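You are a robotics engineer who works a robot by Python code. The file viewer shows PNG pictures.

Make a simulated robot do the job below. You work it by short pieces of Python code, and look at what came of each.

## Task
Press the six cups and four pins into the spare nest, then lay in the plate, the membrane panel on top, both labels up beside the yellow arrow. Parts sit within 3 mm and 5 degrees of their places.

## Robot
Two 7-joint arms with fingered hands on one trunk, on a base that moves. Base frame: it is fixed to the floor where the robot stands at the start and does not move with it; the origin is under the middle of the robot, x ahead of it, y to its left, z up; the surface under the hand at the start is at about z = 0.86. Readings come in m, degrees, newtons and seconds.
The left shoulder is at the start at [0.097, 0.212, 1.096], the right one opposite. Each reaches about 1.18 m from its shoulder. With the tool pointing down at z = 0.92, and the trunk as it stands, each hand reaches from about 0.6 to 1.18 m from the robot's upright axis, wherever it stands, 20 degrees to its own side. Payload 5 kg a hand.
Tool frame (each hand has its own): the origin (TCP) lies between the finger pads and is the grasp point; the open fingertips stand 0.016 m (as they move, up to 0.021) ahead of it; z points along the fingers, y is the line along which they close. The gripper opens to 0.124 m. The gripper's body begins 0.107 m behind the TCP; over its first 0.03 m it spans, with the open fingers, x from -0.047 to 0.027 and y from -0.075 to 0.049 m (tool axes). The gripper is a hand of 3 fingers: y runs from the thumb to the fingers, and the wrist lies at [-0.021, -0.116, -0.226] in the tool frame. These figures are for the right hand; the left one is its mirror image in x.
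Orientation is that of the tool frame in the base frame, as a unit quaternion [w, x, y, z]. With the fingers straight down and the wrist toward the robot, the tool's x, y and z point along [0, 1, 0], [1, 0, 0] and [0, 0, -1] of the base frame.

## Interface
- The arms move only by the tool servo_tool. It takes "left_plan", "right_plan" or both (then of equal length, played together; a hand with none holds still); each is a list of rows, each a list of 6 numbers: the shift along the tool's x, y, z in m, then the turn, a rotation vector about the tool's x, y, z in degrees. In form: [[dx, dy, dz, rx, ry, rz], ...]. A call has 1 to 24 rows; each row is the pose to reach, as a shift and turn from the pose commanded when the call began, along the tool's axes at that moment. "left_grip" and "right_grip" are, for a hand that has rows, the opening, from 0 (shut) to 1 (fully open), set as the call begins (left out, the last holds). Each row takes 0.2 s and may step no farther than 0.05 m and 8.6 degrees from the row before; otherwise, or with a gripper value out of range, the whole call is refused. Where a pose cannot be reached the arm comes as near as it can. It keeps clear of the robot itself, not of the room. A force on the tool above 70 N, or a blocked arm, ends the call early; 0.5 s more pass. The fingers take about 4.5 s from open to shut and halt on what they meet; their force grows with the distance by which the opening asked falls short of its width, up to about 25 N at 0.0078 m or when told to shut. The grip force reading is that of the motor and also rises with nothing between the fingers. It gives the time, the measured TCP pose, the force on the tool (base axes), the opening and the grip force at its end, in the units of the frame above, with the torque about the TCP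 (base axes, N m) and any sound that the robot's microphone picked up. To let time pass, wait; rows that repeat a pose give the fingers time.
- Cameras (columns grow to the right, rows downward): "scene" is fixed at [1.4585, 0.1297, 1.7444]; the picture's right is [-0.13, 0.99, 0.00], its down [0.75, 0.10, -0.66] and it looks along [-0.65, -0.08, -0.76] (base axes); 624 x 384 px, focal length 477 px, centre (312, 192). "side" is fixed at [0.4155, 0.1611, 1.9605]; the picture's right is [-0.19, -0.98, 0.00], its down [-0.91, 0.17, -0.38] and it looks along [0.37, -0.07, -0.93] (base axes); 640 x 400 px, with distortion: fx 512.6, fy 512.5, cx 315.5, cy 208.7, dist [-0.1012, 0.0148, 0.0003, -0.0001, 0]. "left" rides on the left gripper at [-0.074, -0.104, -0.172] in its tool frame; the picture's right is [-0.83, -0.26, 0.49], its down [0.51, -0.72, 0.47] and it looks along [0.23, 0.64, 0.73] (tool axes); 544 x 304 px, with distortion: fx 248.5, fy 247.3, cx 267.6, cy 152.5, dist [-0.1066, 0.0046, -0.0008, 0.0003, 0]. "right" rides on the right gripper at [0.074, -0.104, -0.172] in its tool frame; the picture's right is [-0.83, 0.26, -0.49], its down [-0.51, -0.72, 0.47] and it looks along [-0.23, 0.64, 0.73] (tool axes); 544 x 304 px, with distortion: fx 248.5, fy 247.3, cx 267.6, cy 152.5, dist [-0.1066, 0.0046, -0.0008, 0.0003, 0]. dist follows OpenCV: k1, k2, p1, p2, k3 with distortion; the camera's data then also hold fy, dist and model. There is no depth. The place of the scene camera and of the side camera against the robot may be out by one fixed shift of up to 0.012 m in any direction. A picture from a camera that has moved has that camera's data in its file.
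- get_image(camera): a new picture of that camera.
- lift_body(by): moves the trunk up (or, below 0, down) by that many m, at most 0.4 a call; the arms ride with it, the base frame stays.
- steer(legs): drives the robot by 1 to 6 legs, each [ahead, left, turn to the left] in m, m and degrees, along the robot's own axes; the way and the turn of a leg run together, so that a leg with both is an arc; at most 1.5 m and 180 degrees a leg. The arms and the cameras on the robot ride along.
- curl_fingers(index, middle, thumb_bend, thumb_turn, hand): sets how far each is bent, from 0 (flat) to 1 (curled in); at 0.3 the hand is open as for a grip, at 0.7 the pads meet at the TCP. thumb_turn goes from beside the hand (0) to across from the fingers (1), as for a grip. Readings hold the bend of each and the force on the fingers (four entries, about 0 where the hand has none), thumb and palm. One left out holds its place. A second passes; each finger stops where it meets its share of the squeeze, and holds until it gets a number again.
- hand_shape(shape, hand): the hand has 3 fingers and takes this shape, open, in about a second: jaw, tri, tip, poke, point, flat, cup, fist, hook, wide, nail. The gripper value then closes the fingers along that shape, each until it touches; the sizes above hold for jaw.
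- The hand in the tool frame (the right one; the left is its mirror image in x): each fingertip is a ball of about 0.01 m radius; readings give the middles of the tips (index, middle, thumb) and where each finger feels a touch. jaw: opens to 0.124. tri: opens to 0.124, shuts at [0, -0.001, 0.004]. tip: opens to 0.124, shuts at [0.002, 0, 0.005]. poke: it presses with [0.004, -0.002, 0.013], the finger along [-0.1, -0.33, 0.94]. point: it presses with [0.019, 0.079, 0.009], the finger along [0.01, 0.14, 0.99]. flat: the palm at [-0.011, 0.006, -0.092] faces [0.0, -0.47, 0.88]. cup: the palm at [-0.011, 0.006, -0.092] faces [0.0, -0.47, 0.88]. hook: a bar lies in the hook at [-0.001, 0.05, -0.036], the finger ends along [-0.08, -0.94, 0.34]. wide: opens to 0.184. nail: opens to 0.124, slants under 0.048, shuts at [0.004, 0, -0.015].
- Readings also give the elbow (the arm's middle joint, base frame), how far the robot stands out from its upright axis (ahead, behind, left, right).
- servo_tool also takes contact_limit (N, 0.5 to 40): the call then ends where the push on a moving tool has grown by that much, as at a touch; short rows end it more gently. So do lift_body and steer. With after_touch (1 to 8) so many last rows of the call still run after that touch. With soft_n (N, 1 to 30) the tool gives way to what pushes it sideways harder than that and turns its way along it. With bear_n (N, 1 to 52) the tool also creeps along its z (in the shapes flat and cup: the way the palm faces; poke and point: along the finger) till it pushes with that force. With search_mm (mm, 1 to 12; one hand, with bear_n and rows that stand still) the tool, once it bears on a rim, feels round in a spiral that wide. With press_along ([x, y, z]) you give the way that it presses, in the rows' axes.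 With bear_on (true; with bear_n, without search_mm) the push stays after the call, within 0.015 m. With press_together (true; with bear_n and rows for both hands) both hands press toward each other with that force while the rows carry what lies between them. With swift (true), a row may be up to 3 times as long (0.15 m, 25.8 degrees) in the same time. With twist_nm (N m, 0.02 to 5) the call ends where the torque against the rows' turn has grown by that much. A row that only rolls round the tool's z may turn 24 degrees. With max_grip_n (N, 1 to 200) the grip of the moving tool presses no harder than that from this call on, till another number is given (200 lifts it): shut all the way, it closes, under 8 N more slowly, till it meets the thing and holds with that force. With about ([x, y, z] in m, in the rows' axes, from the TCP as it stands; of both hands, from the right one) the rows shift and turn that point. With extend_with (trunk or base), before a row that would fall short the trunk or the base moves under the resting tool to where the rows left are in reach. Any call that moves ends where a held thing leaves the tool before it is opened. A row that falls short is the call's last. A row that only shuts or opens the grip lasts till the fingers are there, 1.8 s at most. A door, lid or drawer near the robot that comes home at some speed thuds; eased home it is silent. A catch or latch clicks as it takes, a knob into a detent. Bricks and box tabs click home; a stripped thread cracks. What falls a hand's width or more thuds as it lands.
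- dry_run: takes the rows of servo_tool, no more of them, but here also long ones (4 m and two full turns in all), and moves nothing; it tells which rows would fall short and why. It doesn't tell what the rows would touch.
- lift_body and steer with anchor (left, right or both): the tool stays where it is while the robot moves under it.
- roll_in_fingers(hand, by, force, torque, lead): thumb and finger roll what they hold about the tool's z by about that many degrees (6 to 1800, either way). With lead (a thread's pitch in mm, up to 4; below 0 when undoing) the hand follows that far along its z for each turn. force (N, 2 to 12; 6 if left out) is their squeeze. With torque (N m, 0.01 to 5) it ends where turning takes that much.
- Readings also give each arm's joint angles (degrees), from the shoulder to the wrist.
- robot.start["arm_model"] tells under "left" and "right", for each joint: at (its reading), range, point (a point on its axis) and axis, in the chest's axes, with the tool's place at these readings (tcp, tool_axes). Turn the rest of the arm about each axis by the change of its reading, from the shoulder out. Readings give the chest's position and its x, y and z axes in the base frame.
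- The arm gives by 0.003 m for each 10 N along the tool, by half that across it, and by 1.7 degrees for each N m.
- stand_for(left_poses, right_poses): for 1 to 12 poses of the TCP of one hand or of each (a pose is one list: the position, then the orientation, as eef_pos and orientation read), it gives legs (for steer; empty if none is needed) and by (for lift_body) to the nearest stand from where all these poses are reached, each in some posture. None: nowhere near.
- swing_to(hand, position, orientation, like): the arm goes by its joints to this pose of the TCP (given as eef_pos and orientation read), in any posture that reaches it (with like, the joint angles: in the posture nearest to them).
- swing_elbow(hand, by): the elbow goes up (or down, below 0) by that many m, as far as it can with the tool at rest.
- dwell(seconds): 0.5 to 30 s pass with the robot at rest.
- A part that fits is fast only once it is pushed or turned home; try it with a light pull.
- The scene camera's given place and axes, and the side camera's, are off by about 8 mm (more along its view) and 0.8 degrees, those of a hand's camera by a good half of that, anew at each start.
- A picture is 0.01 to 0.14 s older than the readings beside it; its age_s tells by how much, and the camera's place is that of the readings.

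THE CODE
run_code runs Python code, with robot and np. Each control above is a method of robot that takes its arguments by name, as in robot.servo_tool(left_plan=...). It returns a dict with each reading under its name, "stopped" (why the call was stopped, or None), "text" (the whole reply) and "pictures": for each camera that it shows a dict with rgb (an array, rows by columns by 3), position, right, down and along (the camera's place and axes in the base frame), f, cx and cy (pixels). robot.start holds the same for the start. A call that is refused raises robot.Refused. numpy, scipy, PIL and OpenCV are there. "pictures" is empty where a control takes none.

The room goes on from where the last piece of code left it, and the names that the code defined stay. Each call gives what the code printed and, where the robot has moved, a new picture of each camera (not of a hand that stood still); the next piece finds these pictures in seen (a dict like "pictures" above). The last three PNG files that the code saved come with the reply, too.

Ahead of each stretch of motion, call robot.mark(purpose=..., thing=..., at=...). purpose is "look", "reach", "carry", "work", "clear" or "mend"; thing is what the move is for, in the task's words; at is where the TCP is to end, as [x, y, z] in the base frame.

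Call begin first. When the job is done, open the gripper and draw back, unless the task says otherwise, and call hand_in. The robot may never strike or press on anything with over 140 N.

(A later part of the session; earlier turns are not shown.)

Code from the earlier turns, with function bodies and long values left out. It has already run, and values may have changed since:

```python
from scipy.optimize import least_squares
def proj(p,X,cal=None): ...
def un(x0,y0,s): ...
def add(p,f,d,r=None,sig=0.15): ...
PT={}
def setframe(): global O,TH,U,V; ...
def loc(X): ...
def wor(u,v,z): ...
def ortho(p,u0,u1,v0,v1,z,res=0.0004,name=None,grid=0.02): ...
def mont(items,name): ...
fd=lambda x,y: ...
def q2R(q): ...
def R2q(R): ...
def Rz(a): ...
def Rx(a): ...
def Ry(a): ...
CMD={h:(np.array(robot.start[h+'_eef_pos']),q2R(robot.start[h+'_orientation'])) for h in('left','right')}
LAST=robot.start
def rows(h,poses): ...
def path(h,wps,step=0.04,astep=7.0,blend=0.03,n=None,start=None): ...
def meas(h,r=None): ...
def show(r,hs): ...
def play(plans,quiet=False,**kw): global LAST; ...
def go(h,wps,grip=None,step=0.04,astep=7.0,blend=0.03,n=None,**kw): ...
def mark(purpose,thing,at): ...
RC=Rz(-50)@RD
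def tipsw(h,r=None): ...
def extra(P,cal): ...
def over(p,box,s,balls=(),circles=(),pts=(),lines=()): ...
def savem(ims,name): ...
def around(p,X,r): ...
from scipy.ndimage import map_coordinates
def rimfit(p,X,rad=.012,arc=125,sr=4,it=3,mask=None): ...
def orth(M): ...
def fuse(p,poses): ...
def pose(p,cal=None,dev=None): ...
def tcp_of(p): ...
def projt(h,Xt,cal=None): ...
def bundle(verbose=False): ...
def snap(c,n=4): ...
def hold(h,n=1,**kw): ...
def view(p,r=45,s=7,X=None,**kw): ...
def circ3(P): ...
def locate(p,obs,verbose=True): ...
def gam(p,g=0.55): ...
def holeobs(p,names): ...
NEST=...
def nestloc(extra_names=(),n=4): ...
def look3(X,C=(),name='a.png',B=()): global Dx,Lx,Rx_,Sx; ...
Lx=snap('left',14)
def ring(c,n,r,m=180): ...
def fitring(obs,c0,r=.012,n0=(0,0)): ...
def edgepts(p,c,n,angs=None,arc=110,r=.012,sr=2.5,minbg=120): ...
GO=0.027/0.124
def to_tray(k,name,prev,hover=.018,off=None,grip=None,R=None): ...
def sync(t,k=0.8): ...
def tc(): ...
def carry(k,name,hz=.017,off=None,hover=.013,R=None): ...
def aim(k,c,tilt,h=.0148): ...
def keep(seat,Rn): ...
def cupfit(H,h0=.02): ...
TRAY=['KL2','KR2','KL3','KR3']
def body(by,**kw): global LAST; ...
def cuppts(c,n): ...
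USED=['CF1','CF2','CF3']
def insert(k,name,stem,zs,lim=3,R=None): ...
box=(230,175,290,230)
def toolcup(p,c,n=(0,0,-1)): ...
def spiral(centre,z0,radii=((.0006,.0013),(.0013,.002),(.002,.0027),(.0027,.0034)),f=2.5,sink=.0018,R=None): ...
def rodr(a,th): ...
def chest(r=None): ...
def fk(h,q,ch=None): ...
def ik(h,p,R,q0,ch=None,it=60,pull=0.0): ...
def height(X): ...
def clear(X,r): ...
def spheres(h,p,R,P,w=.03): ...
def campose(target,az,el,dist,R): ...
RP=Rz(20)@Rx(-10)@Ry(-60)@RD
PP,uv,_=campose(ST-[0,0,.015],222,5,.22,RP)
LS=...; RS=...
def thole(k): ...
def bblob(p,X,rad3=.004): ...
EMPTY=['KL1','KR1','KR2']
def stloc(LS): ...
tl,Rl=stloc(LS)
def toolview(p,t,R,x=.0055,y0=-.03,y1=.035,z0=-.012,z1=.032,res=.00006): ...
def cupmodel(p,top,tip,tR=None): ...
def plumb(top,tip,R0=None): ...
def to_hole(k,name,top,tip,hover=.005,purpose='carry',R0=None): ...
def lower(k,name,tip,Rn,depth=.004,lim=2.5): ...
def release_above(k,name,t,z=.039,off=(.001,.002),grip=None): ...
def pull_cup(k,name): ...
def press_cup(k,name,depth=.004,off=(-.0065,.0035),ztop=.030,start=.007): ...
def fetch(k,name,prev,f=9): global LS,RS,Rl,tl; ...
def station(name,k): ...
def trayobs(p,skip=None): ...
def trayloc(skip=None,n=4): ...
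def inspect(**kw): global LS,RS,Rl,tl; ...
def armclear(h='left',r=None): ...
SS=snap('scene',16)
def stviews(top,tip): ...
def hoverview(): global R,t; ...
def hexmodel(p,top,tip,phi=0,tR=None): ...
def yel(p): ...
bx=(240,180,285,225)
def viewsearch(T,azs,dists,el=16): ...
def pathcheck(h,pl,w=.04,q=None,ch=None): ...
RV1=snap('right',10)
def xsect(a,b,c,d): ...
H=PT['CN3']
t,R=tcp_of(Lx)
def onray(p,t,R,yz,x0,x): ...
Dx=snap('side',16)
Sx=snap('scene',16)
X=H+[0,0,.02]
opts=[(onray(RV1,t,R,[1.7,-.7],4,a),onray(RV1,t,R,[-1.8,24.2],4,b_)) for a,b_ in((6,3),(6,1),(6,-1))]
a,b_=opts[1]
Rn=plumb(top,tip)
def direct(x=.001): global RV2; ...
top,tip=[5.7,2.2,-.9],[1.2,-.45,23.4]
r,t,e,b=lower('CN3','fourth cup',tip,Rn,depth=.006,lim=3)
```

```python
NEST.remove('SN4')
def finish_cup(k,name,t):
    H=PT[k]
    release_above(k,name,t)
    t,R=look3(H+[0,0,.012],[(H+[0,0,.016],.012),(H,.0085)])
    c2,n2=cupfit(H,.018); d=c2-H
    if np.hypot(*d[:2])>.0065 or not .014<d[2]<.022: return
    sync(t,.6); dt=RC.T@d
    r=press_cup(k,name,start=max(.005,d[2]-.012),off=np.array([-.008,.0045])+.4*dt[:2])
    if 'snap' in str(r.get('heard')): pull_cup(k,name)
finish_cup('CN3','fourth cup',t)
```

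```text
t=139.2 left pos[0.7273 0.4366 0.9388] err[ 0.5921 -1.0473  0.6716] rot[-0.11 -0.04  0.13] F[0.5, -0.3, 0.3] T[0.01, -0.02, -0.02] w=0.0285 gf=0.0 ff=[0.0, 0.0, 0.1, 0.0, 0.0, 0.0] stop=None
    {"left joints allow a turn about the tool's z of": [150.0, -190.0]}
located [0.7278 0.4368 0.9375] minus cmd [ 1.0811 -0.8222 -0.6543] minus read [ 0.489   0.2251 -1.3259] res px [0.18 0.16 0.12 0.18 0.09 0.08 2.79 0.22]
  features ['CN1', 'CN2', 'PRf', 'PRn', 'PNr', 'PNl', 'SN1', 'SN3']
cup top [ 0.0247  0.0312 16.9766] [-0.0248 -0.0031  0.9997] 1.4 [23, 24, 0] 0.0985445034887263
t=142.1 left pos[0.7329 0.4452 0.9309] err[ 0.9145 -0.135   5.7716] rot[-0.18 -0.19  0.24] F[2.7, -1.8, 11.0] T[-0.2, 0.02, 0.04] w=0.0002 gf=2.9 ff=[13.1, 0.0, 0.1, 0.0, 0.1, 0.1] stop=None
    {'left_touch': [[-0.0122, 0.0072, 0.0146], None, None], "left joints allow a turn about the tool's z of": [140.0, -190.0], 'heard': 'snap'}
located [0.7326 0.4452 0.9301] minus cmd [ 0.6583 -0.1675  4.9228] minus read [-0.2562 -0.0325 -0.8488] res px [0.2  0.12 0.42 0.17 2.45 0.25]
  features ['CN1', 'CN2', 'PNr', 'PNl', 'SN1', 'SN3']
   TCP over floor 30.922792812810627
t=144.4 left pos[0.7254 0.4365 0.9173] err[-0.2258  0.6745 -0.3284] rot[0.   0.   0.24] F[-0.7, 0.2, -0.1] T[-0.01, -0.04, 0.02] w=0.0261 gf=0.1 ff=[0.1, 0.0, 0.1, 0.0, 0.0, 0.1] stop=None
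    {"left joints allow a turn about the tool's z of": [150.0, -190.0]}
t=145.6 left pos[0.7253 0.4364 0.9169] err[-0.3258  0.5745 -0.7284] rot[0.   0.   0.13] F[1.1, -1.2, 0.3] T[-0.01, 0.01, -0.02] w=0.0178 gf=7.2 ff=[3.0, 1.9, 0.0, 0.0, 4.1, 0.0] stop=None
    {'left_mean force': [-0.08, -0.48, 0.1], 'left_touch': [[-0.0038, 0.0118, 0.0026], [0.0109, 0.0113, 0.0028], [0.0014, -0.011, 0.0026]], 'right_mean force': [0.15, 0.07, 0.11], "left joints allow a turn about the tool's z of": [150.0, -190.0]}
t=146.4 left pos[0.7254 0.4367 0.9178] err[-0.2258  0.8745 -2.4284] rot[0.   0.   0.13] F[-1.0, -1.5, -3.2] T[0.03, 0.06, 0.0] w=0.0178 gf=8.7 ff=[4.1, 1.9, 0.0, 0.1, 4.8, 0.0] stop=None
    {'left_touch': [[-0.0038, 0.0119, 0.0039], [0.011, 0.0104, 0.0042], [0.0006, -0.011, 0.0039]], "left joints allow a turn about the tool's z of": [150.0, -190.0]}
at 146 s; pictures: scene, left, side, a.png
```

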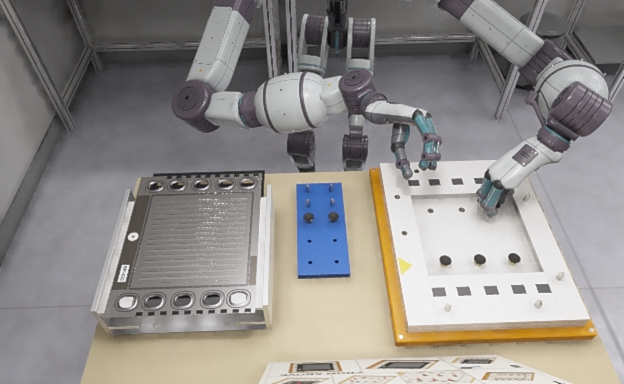

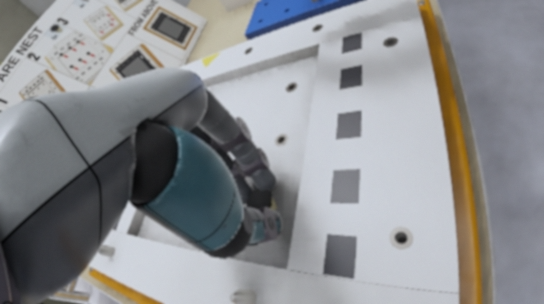

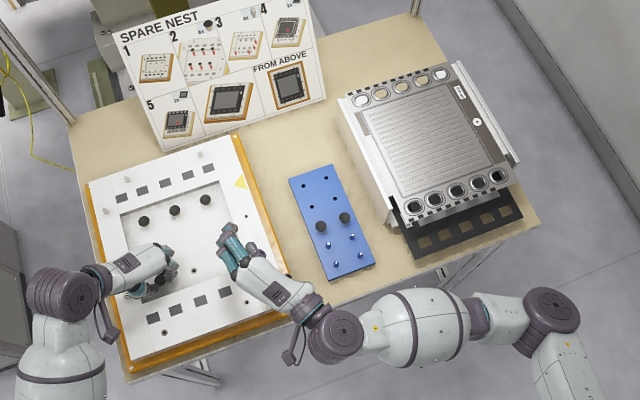

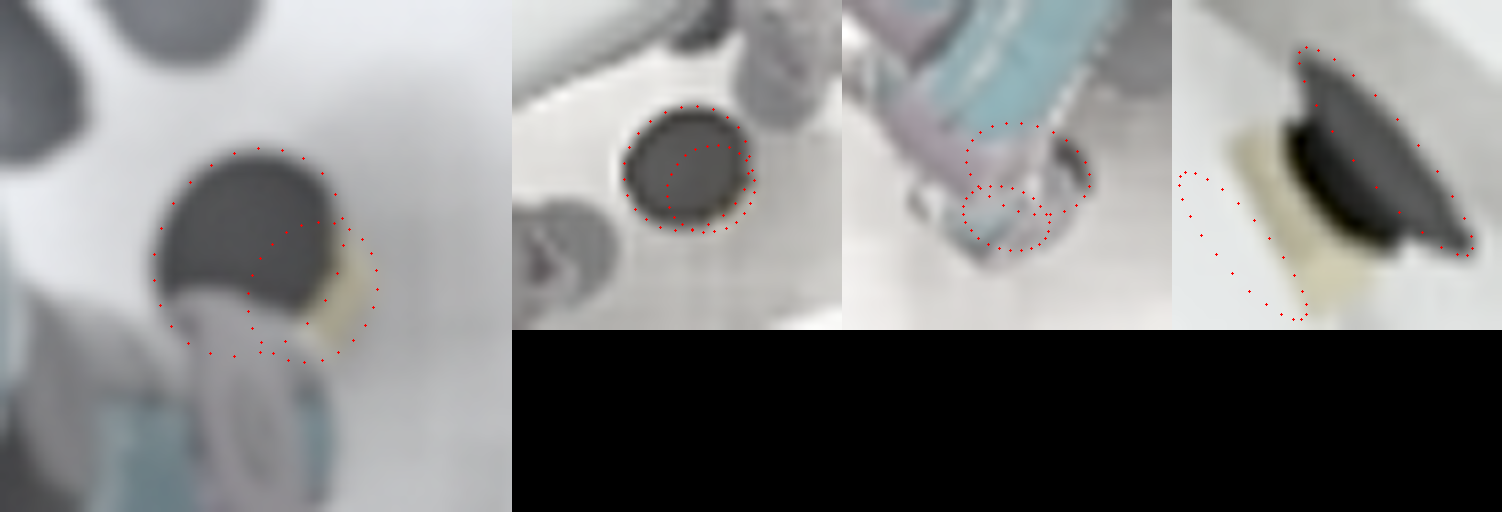

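```python
def locate(p,obs,verbose=True):
    X=np.array([o[0] for o in obs]);uv=np.array([o[1] for o in obs])
    def res(x):
        p['dev']=x; return np.r_[(w[:,None]*(proj(p,X)-uv)/.25).ravel(),x/np.r_[[.0007]*3,[np.radians(.15)]*3]]
    w=np.ones(len(X))
    for it in range(2):
        s=least_squares(res,np.zeros(6),x_scale=.001,loss='soft_l1',f_scale=2); res(s.x); e=np.linalg.norm(proj(p,X)-uv,axis=1); w=1.*(e<1)
    t,R=tcp_of(p)
    if verbose: print('located',t,'minus cmd',(t-p['cmd'][0])*1000,'res px',np.round(e,2))
    return t,R
RG=RC; OFFC=np.array([.004,.0008,.0003]); k='KR3'
g=PT[k]-RG@OFFC; p0,R0=CMD['left']
mark('clear','fourth cup',p0+[0,0,.012])
pr=path('right',[(PP,RP)],n=13)
r=play({'left':[(p0+[0,0,z],R0) for z in (-.001,-.001,0.0005,.004,.012)],'right':pr[:5]},left_grip=GO) if False else play({'left':[(p0+[0,0,z],R0) for z in (-.001,-.001,0.0005,.004,.012)]},left_grip=GO)
pl=path('left',[(np.r_[p0[:2]+.06*(g-p0)[:2],.965],R0),(np.r_[g[:2]+.12*(p0-g)[:2],.96],RG),(g+[0,0,.021],RG)],step=0.035,blend=0.04)
pr=path('right',[(PP,RP)],n=12); pr+= [pr[-1]]*(len(pl)-12)
def between(pl,pr):
    ql,qr=LAST['left_joint angles'],LAST['right_joint angles']; d=[]
    for (a,A),(b,B) in zip(pl,pr):
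        ql,e,P=ik('left',a,A,ql); C1,r1=spheres('left',a,A,P); qr,e,P=ik('right',b,B,qr); C2,r2=spheres('right',b,B,P,.04)
        d.append((np.linalg.norm(C1[:,None]-C2,axis=2)-r1[:,None]-r2).min())
    return np.array(d)
d=between(pl,pr); print(d.round(3)); pathcheck('left',pl)
if d.min()>.015:
    mark('reach','fifth cup',g); r=play({'left':pl,'right':pr}); print(armclear(),r['left_elbow'])
```

```text
t=149.4 left pos[0.7253 0.437  0.9329] err[-0.3258  1.1745  0.6716] rot[0.   0.   0.13] F[-0.2, 0.8, 0.1] T[-0.02, 0.01, 0.03] w=0.0261 gf=0.1 ff=[0.0, 0.0, 0.0, 0.1, 0.0, 0.0] stop=None
    {"left joints allow a turn about the tool's z of": [150.0, -190.0]}
[0.088 0.095 0.1   0.101 0.102 0.104 0.107 0.109 0.112 0.116 0.109 0.091 0.072 0.058 0.053]
left ik err 0.0001 hand clear -0.011 arm clear 0.047 [ 86.  26. -40.  98.  58. -84.  -1.] [0.4581 0.3997 0.9246]
t=152.9 left pos[0.7978 0.0294 0.9123] err[ 1.7258  1.1702 -0.4714] rot[0.11 0.04 0.24] F[0.4, 0.2, 0.1] T[0.01, 0.01, 0.03] w=0.0261 gf=0.1 ff=[0.1, 0.0, 0.1, 0.1, 0.0, 0.0] stop=None
t=152.9 right pos[ 0.8495 -0.0735  1.0722] err[-1.151   2.2347  1.1709] rot[-0.14 -0.09  0.24] F[-0.8, 0.8, 0.0] T[-0.01, 0.01, 0.01] w=0.041 gf=0.1 ff=[0.0, 0.0, 0.0, 0.1, 0.0, 0.0] stop=None
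    {"left joints allow a turn about the tool's z of": [140.0, -100.0], "right joints allow a turn about the tool's z of": [150.0, -120.0]}
[0.158 0.049 0.046 0.054 0.081 0.179 0.144 0.332 0.193] [0.4572, 0.4005, 0.9245]
at 153 s; pictures: scene, right, left, side
```

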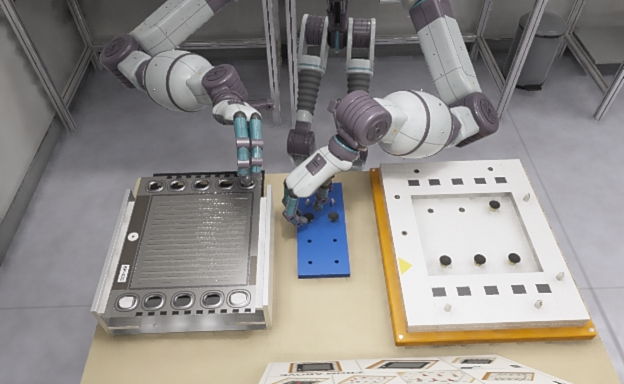

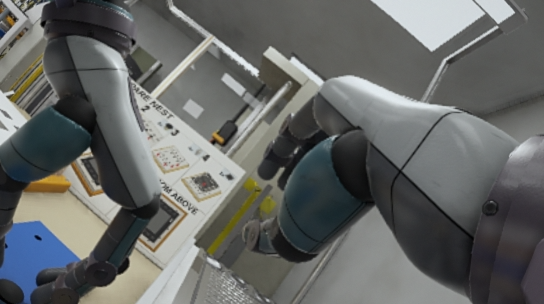

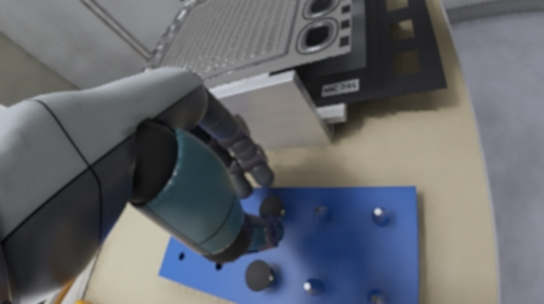

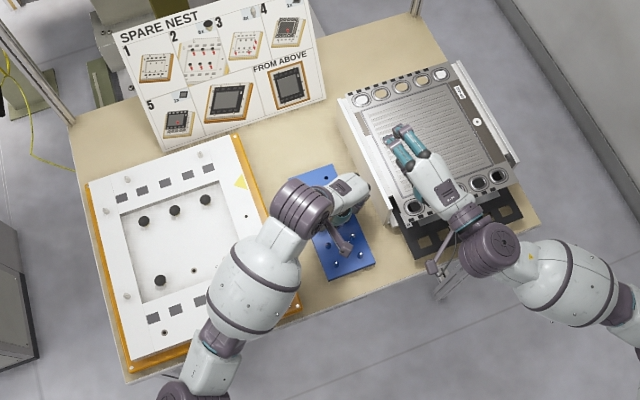

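```python
def trayobs(p,skip=None):
    ob=[]
    for k in TRAY:
        c=proj(p,PT[k])[0]
        if k!=skip and (300<c[0]<520 or (c[0]>250 and c[1]>270)) and 20<c[1]<290: ob.append((PT[k],rimfit(p,PT[k],arc=125 if c[1]<280 else 90)[0]))
    for k in EMPTY:
        c=proj(p,thole(k))[0]
        if not(10<c[0]<530 and 10<c[1]<293): continue
        a=np.arange(0,6.28,.3); v=np.stack([map_coordinates(p['f32'][...,i],[c[1]+8.5*np.sin(a),c[0]+8.5*np.cos(a)],order=1) for i in range(3)])
        if (v[2]>1.3*v[1]).all() and v[2].min()>.7*v[2].max(): ob.append((thole(k),bblob(p,thole(k))))
    return ob
def take(k,g,f=16):
    p,t,R=trayloc(k); sync(t)
    play({'left':[(g+[0,0,z],RG) for z in (.015,.008,.003,0)]})
    hold('left',1,left_grip=0.0,max_grip_n=f); tc(); print(LAST['left_elbow'],armclear())
    if k in TRAY: TRAY.remove(k)
    EMPTY.append(k)
def inspect(**kw):
    global LS,RS,tl,Rl,SS
    LS,tl,Rl=trayloc(None,8); RS=snap('right',8); SS=snap('scene',12)
    locate(RS,[(thole(k),bblob(RS,thole(k))) for k in ('KL1','KR1','KR2')])
    savem([toolview(gam(RS,.6),tl,Rl,x=.004,res=.00007,**kw),over(gam(LS,.45),bx,10)],'a.png')
take('KR3',g); station('fifth cup','CN2')
```

```text
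located [0.7992 0.0294 0.9112] minus cmd [ 3.1683  1.1313 -1.6161] res px [0.17 0.55 0.39]
t=154.0 left pos[0.7944 0.0273 0.8928] err[-1.6742 -0.9298  1.0286] rot[0.   0.   0.13] F[0.0, -0.4, -0.2] T[-0.03, 0.0, -0.01] w=0.0261 gf=0.0 ff=[0.0, 0.0, 0.0, 0.0, 0.1, 0.0] stop=None
    {"left joints allow a turn about the tool's z of": [140.0, -80.0]}
t=155.3 left pos[0.7943 0.0277 0.8924] err[-1.7742 -0.5298  0.6286] rot[0.   0.   0.24] F[-1.2, 1.8, 0.3] T[0.0, 0.04, 0.0] w=0.013 gf=11.5 ff=[4.4, 3.3, 0.1, 0.1, 7.9, 0.0] stop=None
    {'left_mean force': [-0.2, 0.25, 0.26], 'left_touch': [[-0.0045, 0.0099, -0.0012], [0.0129, 0.0113, -0.0007], [0.0016, -0.0093, -0.0008]], 'right_mean force': [0.06, 0.03, 0.1], "left joints allow a turn about the tool's z of": [140.0, -80.0]}
   touch circle [ 4.8638  2.3094 -0.8357] 12.1 tilt [ 1.7 -0.7] tips [[-0.0096, 0.0134, 0.0058], [0.0159, 0.0165, 0.0054], [-0.0001, -0.0168, 0.0029]]
[0.4521, 0.4005, 0.9153] [0.143 0.049 0.044 0.04  0.063 0.159 0.124 0.332 0.193]
t=157.7 left pos[0.7989 0.0695 1.0522] err[-1.1 -0.5  2.2] rot[-0.07 -0.15  0.09] F[-0.3, 0.7, -0.7] T[0.04, -0.02, 0.05] w=0.0093 gf=11.0 ff=[3.3, 6.6, 0.0, 0.0, 8.1, 0.1] stop=None
    {'left_touch': [[-0.0019, 0.0083, -0.0016], [0.0121, 0.0094, 0.0021], [0.0045, -0.0079, -0.0005]], "left joints allow a turn about the tool's z of": [160.0, -190.0]}
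   touch circle [5.6629 2.0054 0.1549] 10.0 tilt [14.5  2. ] tips [[-0.0088, 0.0094, 0.0046], [0.0155, 0.0137, 0.005], [0.0001, -0.0147, 0.0028]]
located [0.7995 0.0697 1.0502] minus cmd [-0.4524 -0.2803  0.1875] res px [0.29 0.32 0.4  0.06 0.29]
located [ 0.8496 -0.0754  1.0707] minus cmd [-1.051   0.3749 -0.2965] res px [0.22 0.09 0.17]
at 158 s; pictures: scene, left, side, a.png
```

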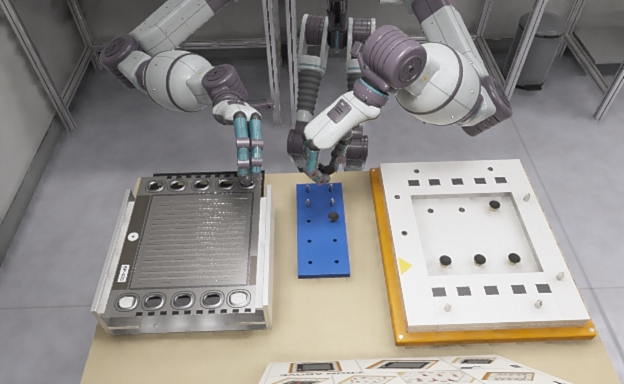

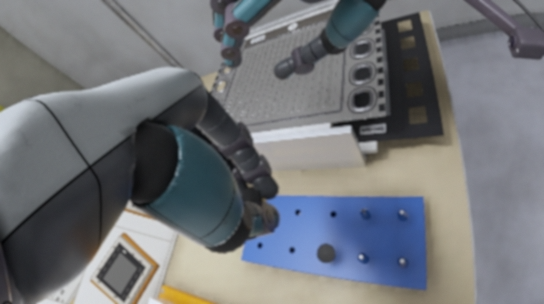

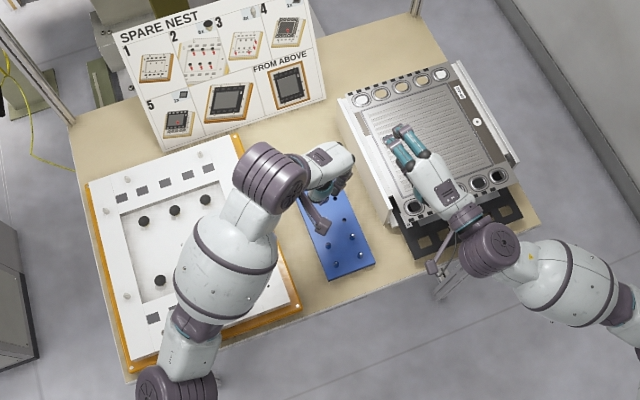

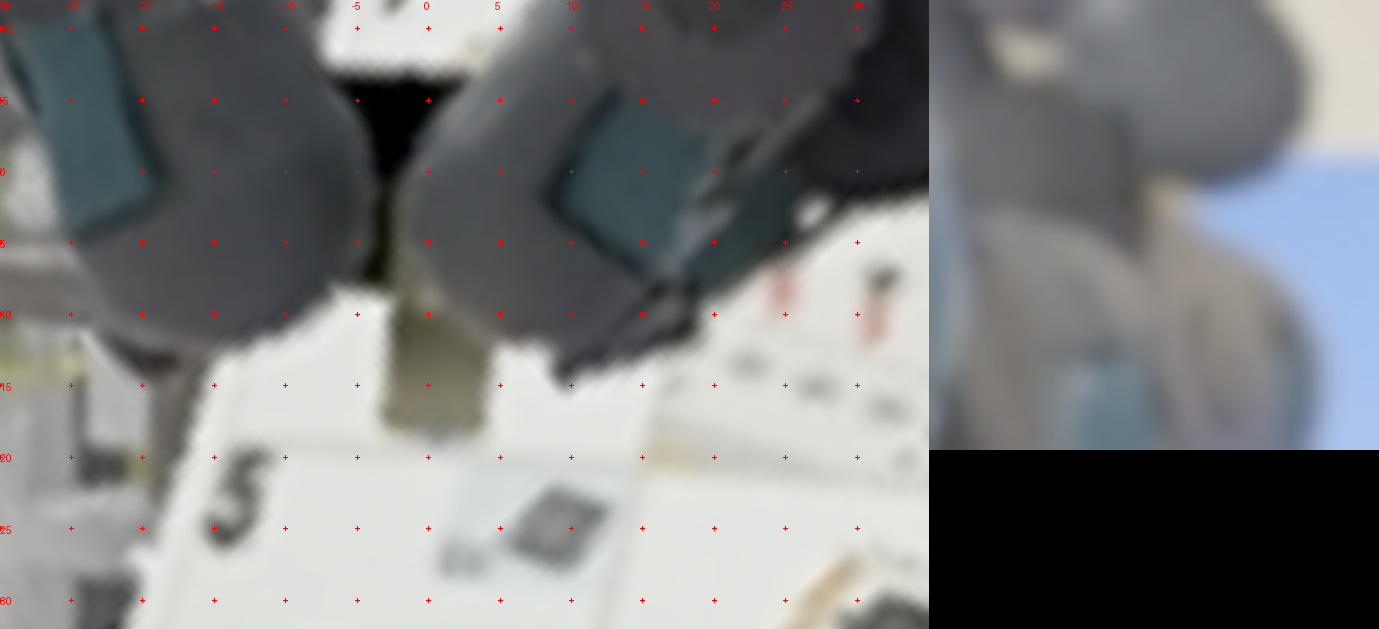

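```python
top,tip=[5.0,2.0,-5.5],[4.2,.4,19.5]
H=PT['CN2']; USED.append('CN2')
X=tl-[0,0,.005]; sv=view(gam(SS),12,18,X=X,pts=cupmodel(SS,top,tip,(tl,Rl)))
b,Rn=to_hole('CN2','fifth cup',top,tip); tc()
hoverview(); Lx['f32']=snap('left',12)['f32']
savem([over(yel(Lx),bx,10,pts=hexmodel(Lx,top,tip,phi=0)),over(gam(Lx,.45),bx,10),sv],'a.png')
```

```text
t=160.8 left pos[0.7345 0.3666 0.9233] err[-1.5713  0.6556 -0.1157] rot[0.17 0.05 0.03] F[-0.4, -0.7, -0.3] T[0.0, 0.0, -0.02] w=0.0088 gf=11.0 ff=[3.1, 7.9, 0.1, 0.1, 8.6, 0.1] stop=None
    {'left_touch': [[-0.0016, 0.0084, -0.0011], [0.0117, 0.0092, 0.0032], [0.004, -0.0078, 0.0002]], "left joints allow a turn about the tool's z of": [160.0, -180.0]}
[0.2826, 0.5902, 0.9477]
   touch circle [5.4885 1.897  0.9779] 9.8 tilt [17.5  1.7] tips [[-0.0086, 0.0088, 0.0042], [0.0155, 0.0137, 0.005], [0.0001, -0.0147, 0.0028]]
located [0.7342 0.3652 0.9244] minus cmd [-1.8578 -0.7058  0.9701] res px [0.14 0.14 0.15 0.15 0.13 0.34]
  features ['CN1', 'PRf', 'PRn', 'PNr', 'SN1', 'SN2']
stem off hole [-1.8664 -0.671   5.9714]
at 161 s; pictures: scene, left, side, b.png, a.png
```

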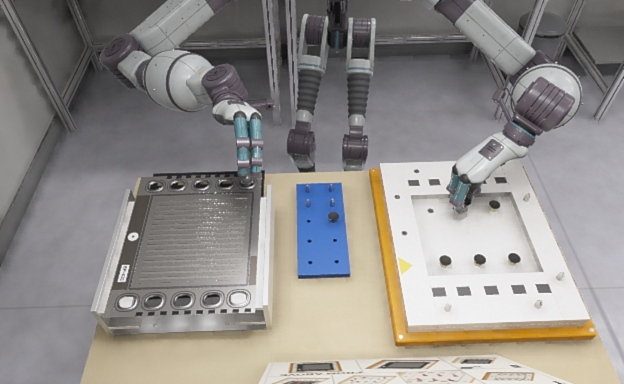

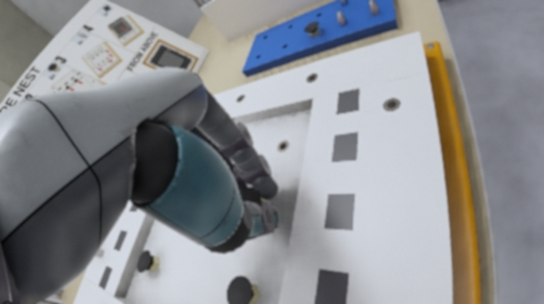

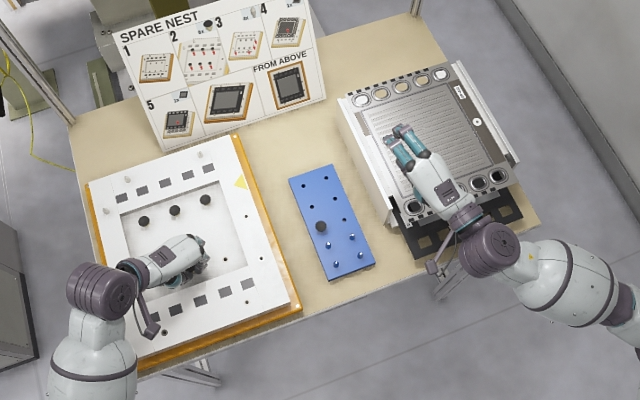

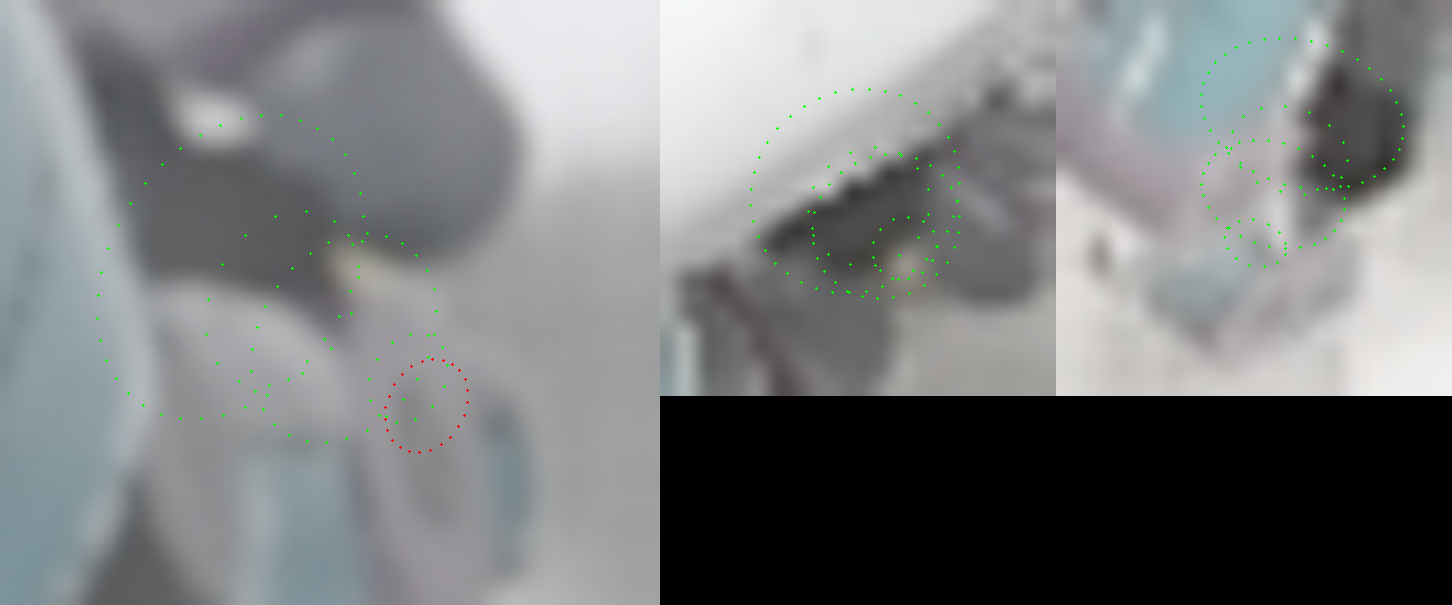

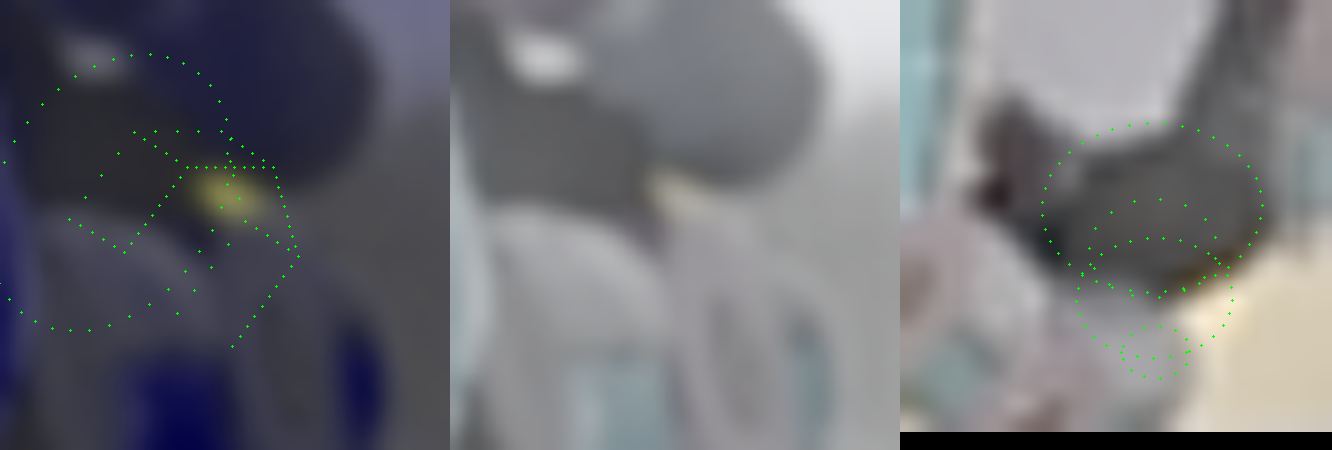

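```python
Sx=snap('scene',16); X=H+[0,0,.02]
opts=[([7.5,1.6,-5.2],[6.5,.4,19.7]),([7.5,1.6,-5.2],[4.5,.4,19.6]),([7.5,1.6,-5.2],[2.5,.4,19.3])]
savem([over(gam(Lx,.45),(235,180,275,220),12,pts=hexmodel(Lx,a,b_,phi=0)) for a,b_ in opts],'a.png')
savem([view(gam(SS),10,22,X=tl-[0,0,.002],pts=cupmodel(SS,a,b_,(tl,Rl))) for a,b_ in opts],'b.png')
savem([view(gam(Sx),10,22,X=X,pts=cupmodel(Sx,a,b_,(t,R))) for a,b_ in opts],'c.png')
print(Rl.T@(pose(RS)[0]-tl))
```

```text
[-0.2267  0.0079 -0.0051]
at 161 s; pictures: a.png, b.png, c.png
```

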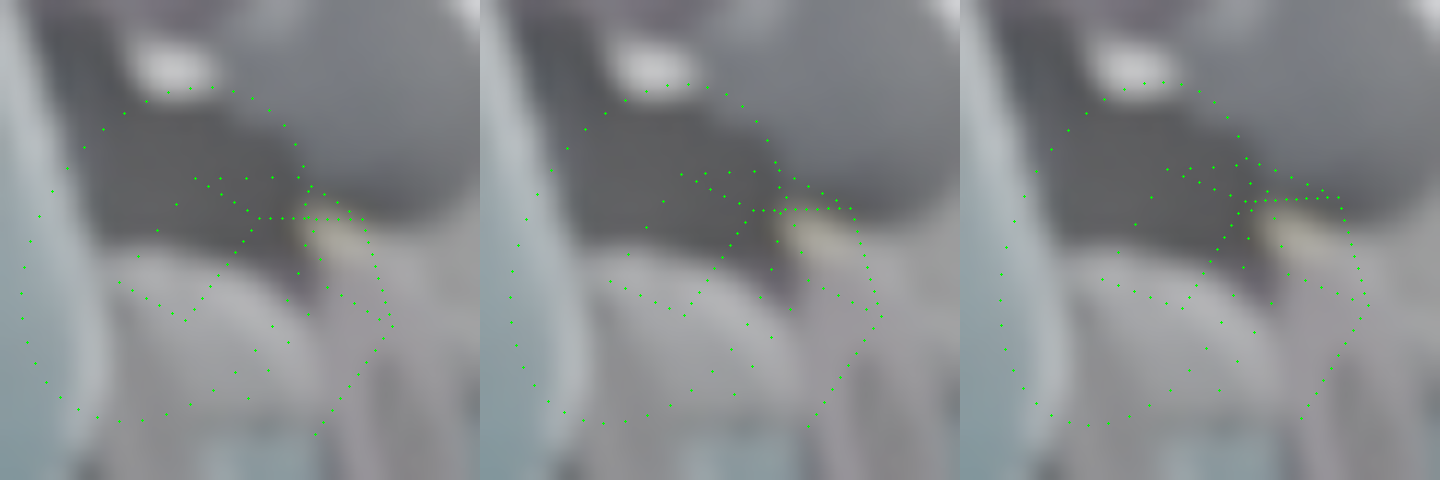

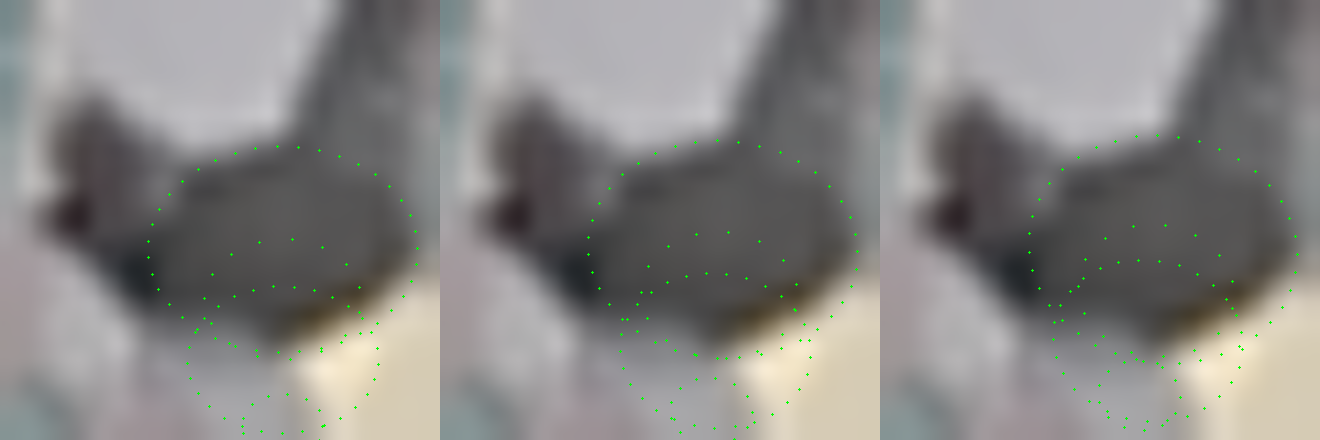

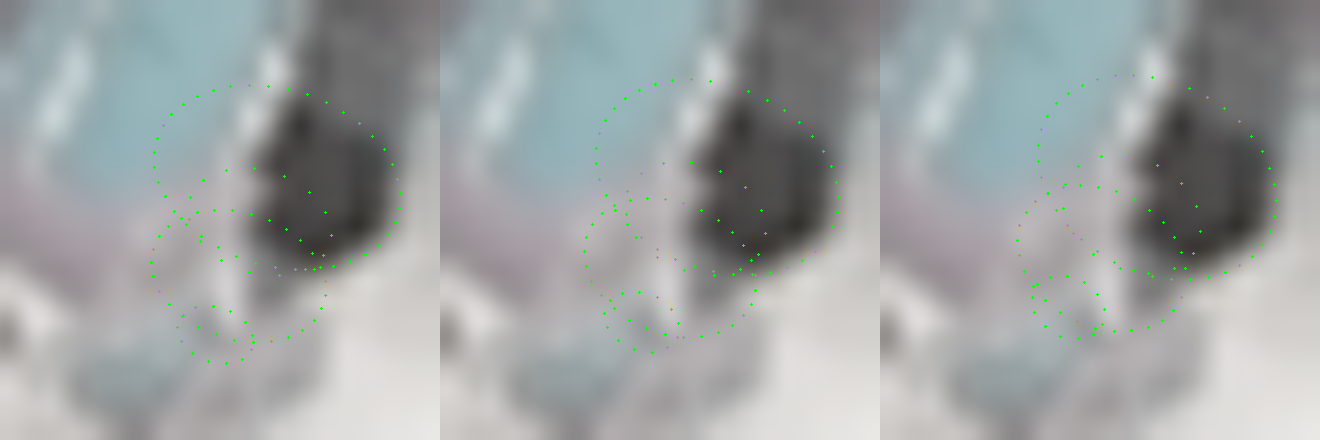

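```python
top,tip=[7.5,1.6,-5.2],[6.5,.35,19.7]
sync(t,1)
r,t,e,b=lower('CN2','fifth cup',tip,Rn,depth=.005,lim=3)
hoverview()
```

```text
t=163.3 left pos[0.7336 0.3653 0.9161] err[-0.7307  0.8676  2.555 ] rot[0.27 0.1  0.14] F[-0.2, -0.5, 0.3] T[0.0, 0.02, -0.01] w=0.0095 gf=14.3 ff=[3.0, 10.1, 0.0, 0.0, 10.8, 0.0] stop=stopped in row 9 (left hand): the force on the tool changed by as much as was asked; the commanded pose now lies on the row's line, as far along as the tool got
    {'left_touch': [[-0.0018, 0.0077, -0.0022], [0.0119, 0.0078, 0.0032], [0.0039, -0.0076, -0.0013]], "left joints allow a turn about the tool's z of": [160.0, -180.0], 'stopped in row 9 (left hand)': "the force on the tool changed by as much as was asked; the commanded pose now lies on the row's line, as far along as the tool got"}
located [0.7341 0.3645 0.9158] minus cmd [ 0.5451 -0.7626 -0.3129] res px [0.05 0.08 0.13 0.34 0.15 0.36]
  features ['CN1', 'PRf', 'PRn', 'PNr', 'SN1', 'SN2']
stem off hole [-0.2112  0.2184 -2.7464]
located [0.7342 0.3645 0.9156] minus cmd [-0.136   0.0725 -0.1603] res px [0.04 0.12 0.15 0.3  0.15 0.4 ]
  features ['CN1', 'PRf', 'PRn', 'PNr', 'SN1', 'SN2']
stem off hole [-0.1593  0.1619 -2.9103]
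at 163 s; pictures: scene, left, side, b.png
```

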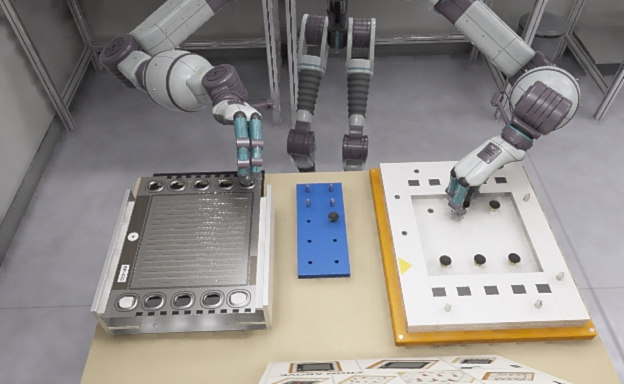

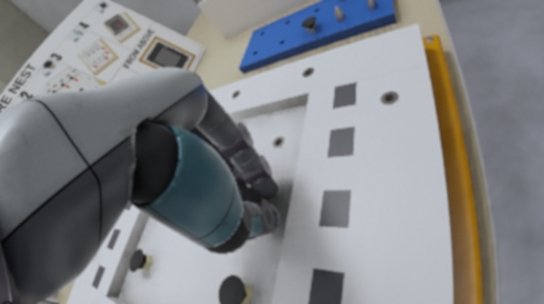

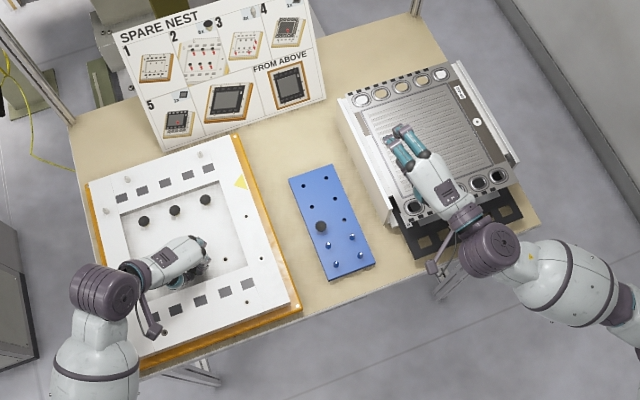

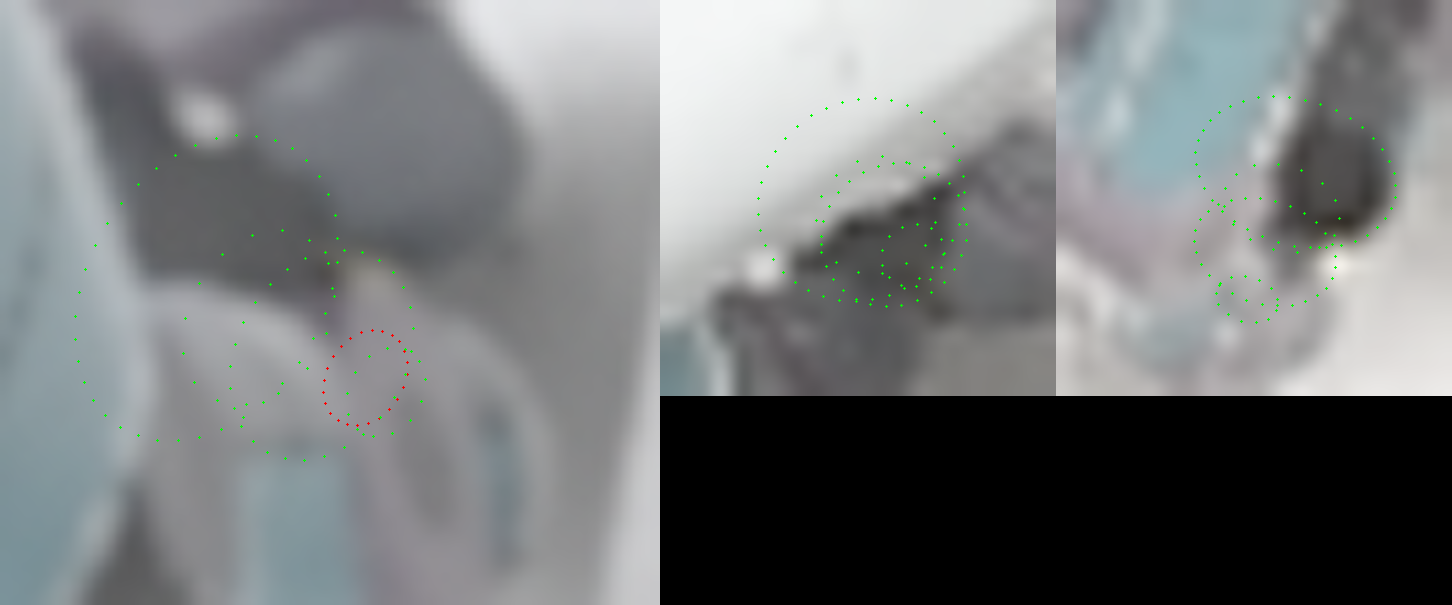

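```python
Sx=snap('scene',20); Lx['f32']=snap('left',12)['f32']; X=H+[0,0,.016]
savem([view(gam(Sx),10,22,X=X,circles=[(H+[0,0,h]+RC@[.0003,0,0],.012)]) for h in (.0215,.0235,.0255)],'a.png')
savem([over(gam(Lx,.45),(235,180,275,220),12,circles=[(H+[0,0,h]+RC@[.0003,0,0],.012)]) for h in (.0215,.0235,.0255)],'b.png')
savem([view(gam(Sx),10,22,X=PT['CN3']+[0,0,.01],circles=[(PT['CN3']+[0,0,.016],.012)])],'c.png')
```

```text
at 163 s; pictures: a.png, b.png, c.png
```

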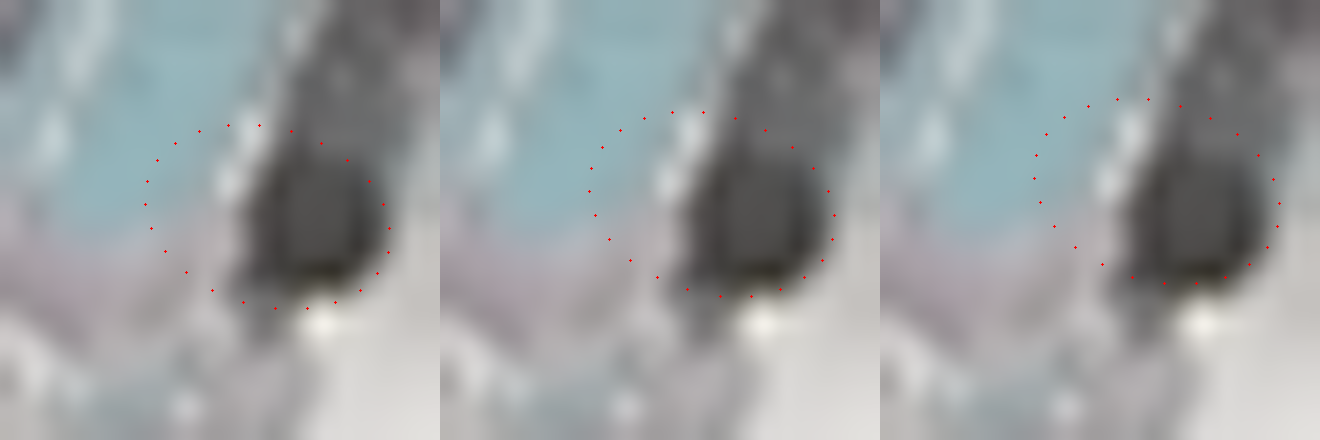

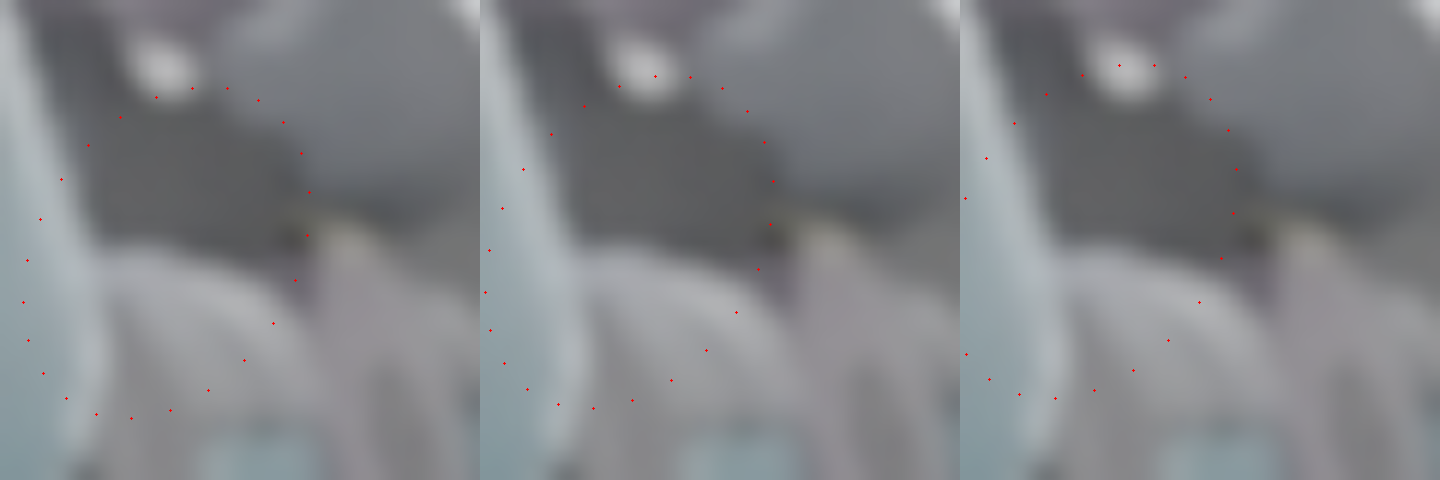

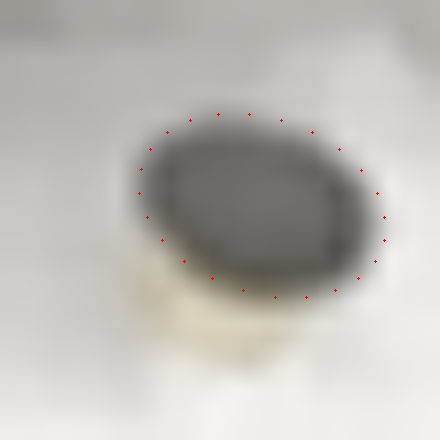

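```python
p0=CMD['left'][0].copy()
r=play({'left':[(p0+[0,0,z],Rn) for z in (0,.0005,.001,.002)]},left_grip=GO)
t,R=look3(H+[0,0,.012],[(H+[0,0,.016],.012),(H,.0085)])
```

```text
t=165.6 left pos[0.7344 0.365  0.9174] err[ 0.0693  0.5676 -0.3871] rot[0.27 0.1  0.14] F[-0.9, -0.1, 0.8] T[0.02, 0.03, 0.0] w=0.028 gf=0.1 ff=[0.0, 0.0, 0.0, 0.1, 0.6, 0.0] stop=None
    {'left_touch': [None, None, [-0.0042, -0.0321, 0.0174]], "left joints allow a turn about the tool's z of": [160.0, -180.0]}
located [0.7342 0.3643 0.9174] minus cmd [-0.1706 -0.1769 -0.3868] res px [0.08 0.05 0.14 0.26 0.16 0.28]
  features ['CN1', 'PRf', 'PRn', 'PNr', 'SN1', 'SN2']
at 166 s; pictures: scene, left, side, a.png
```

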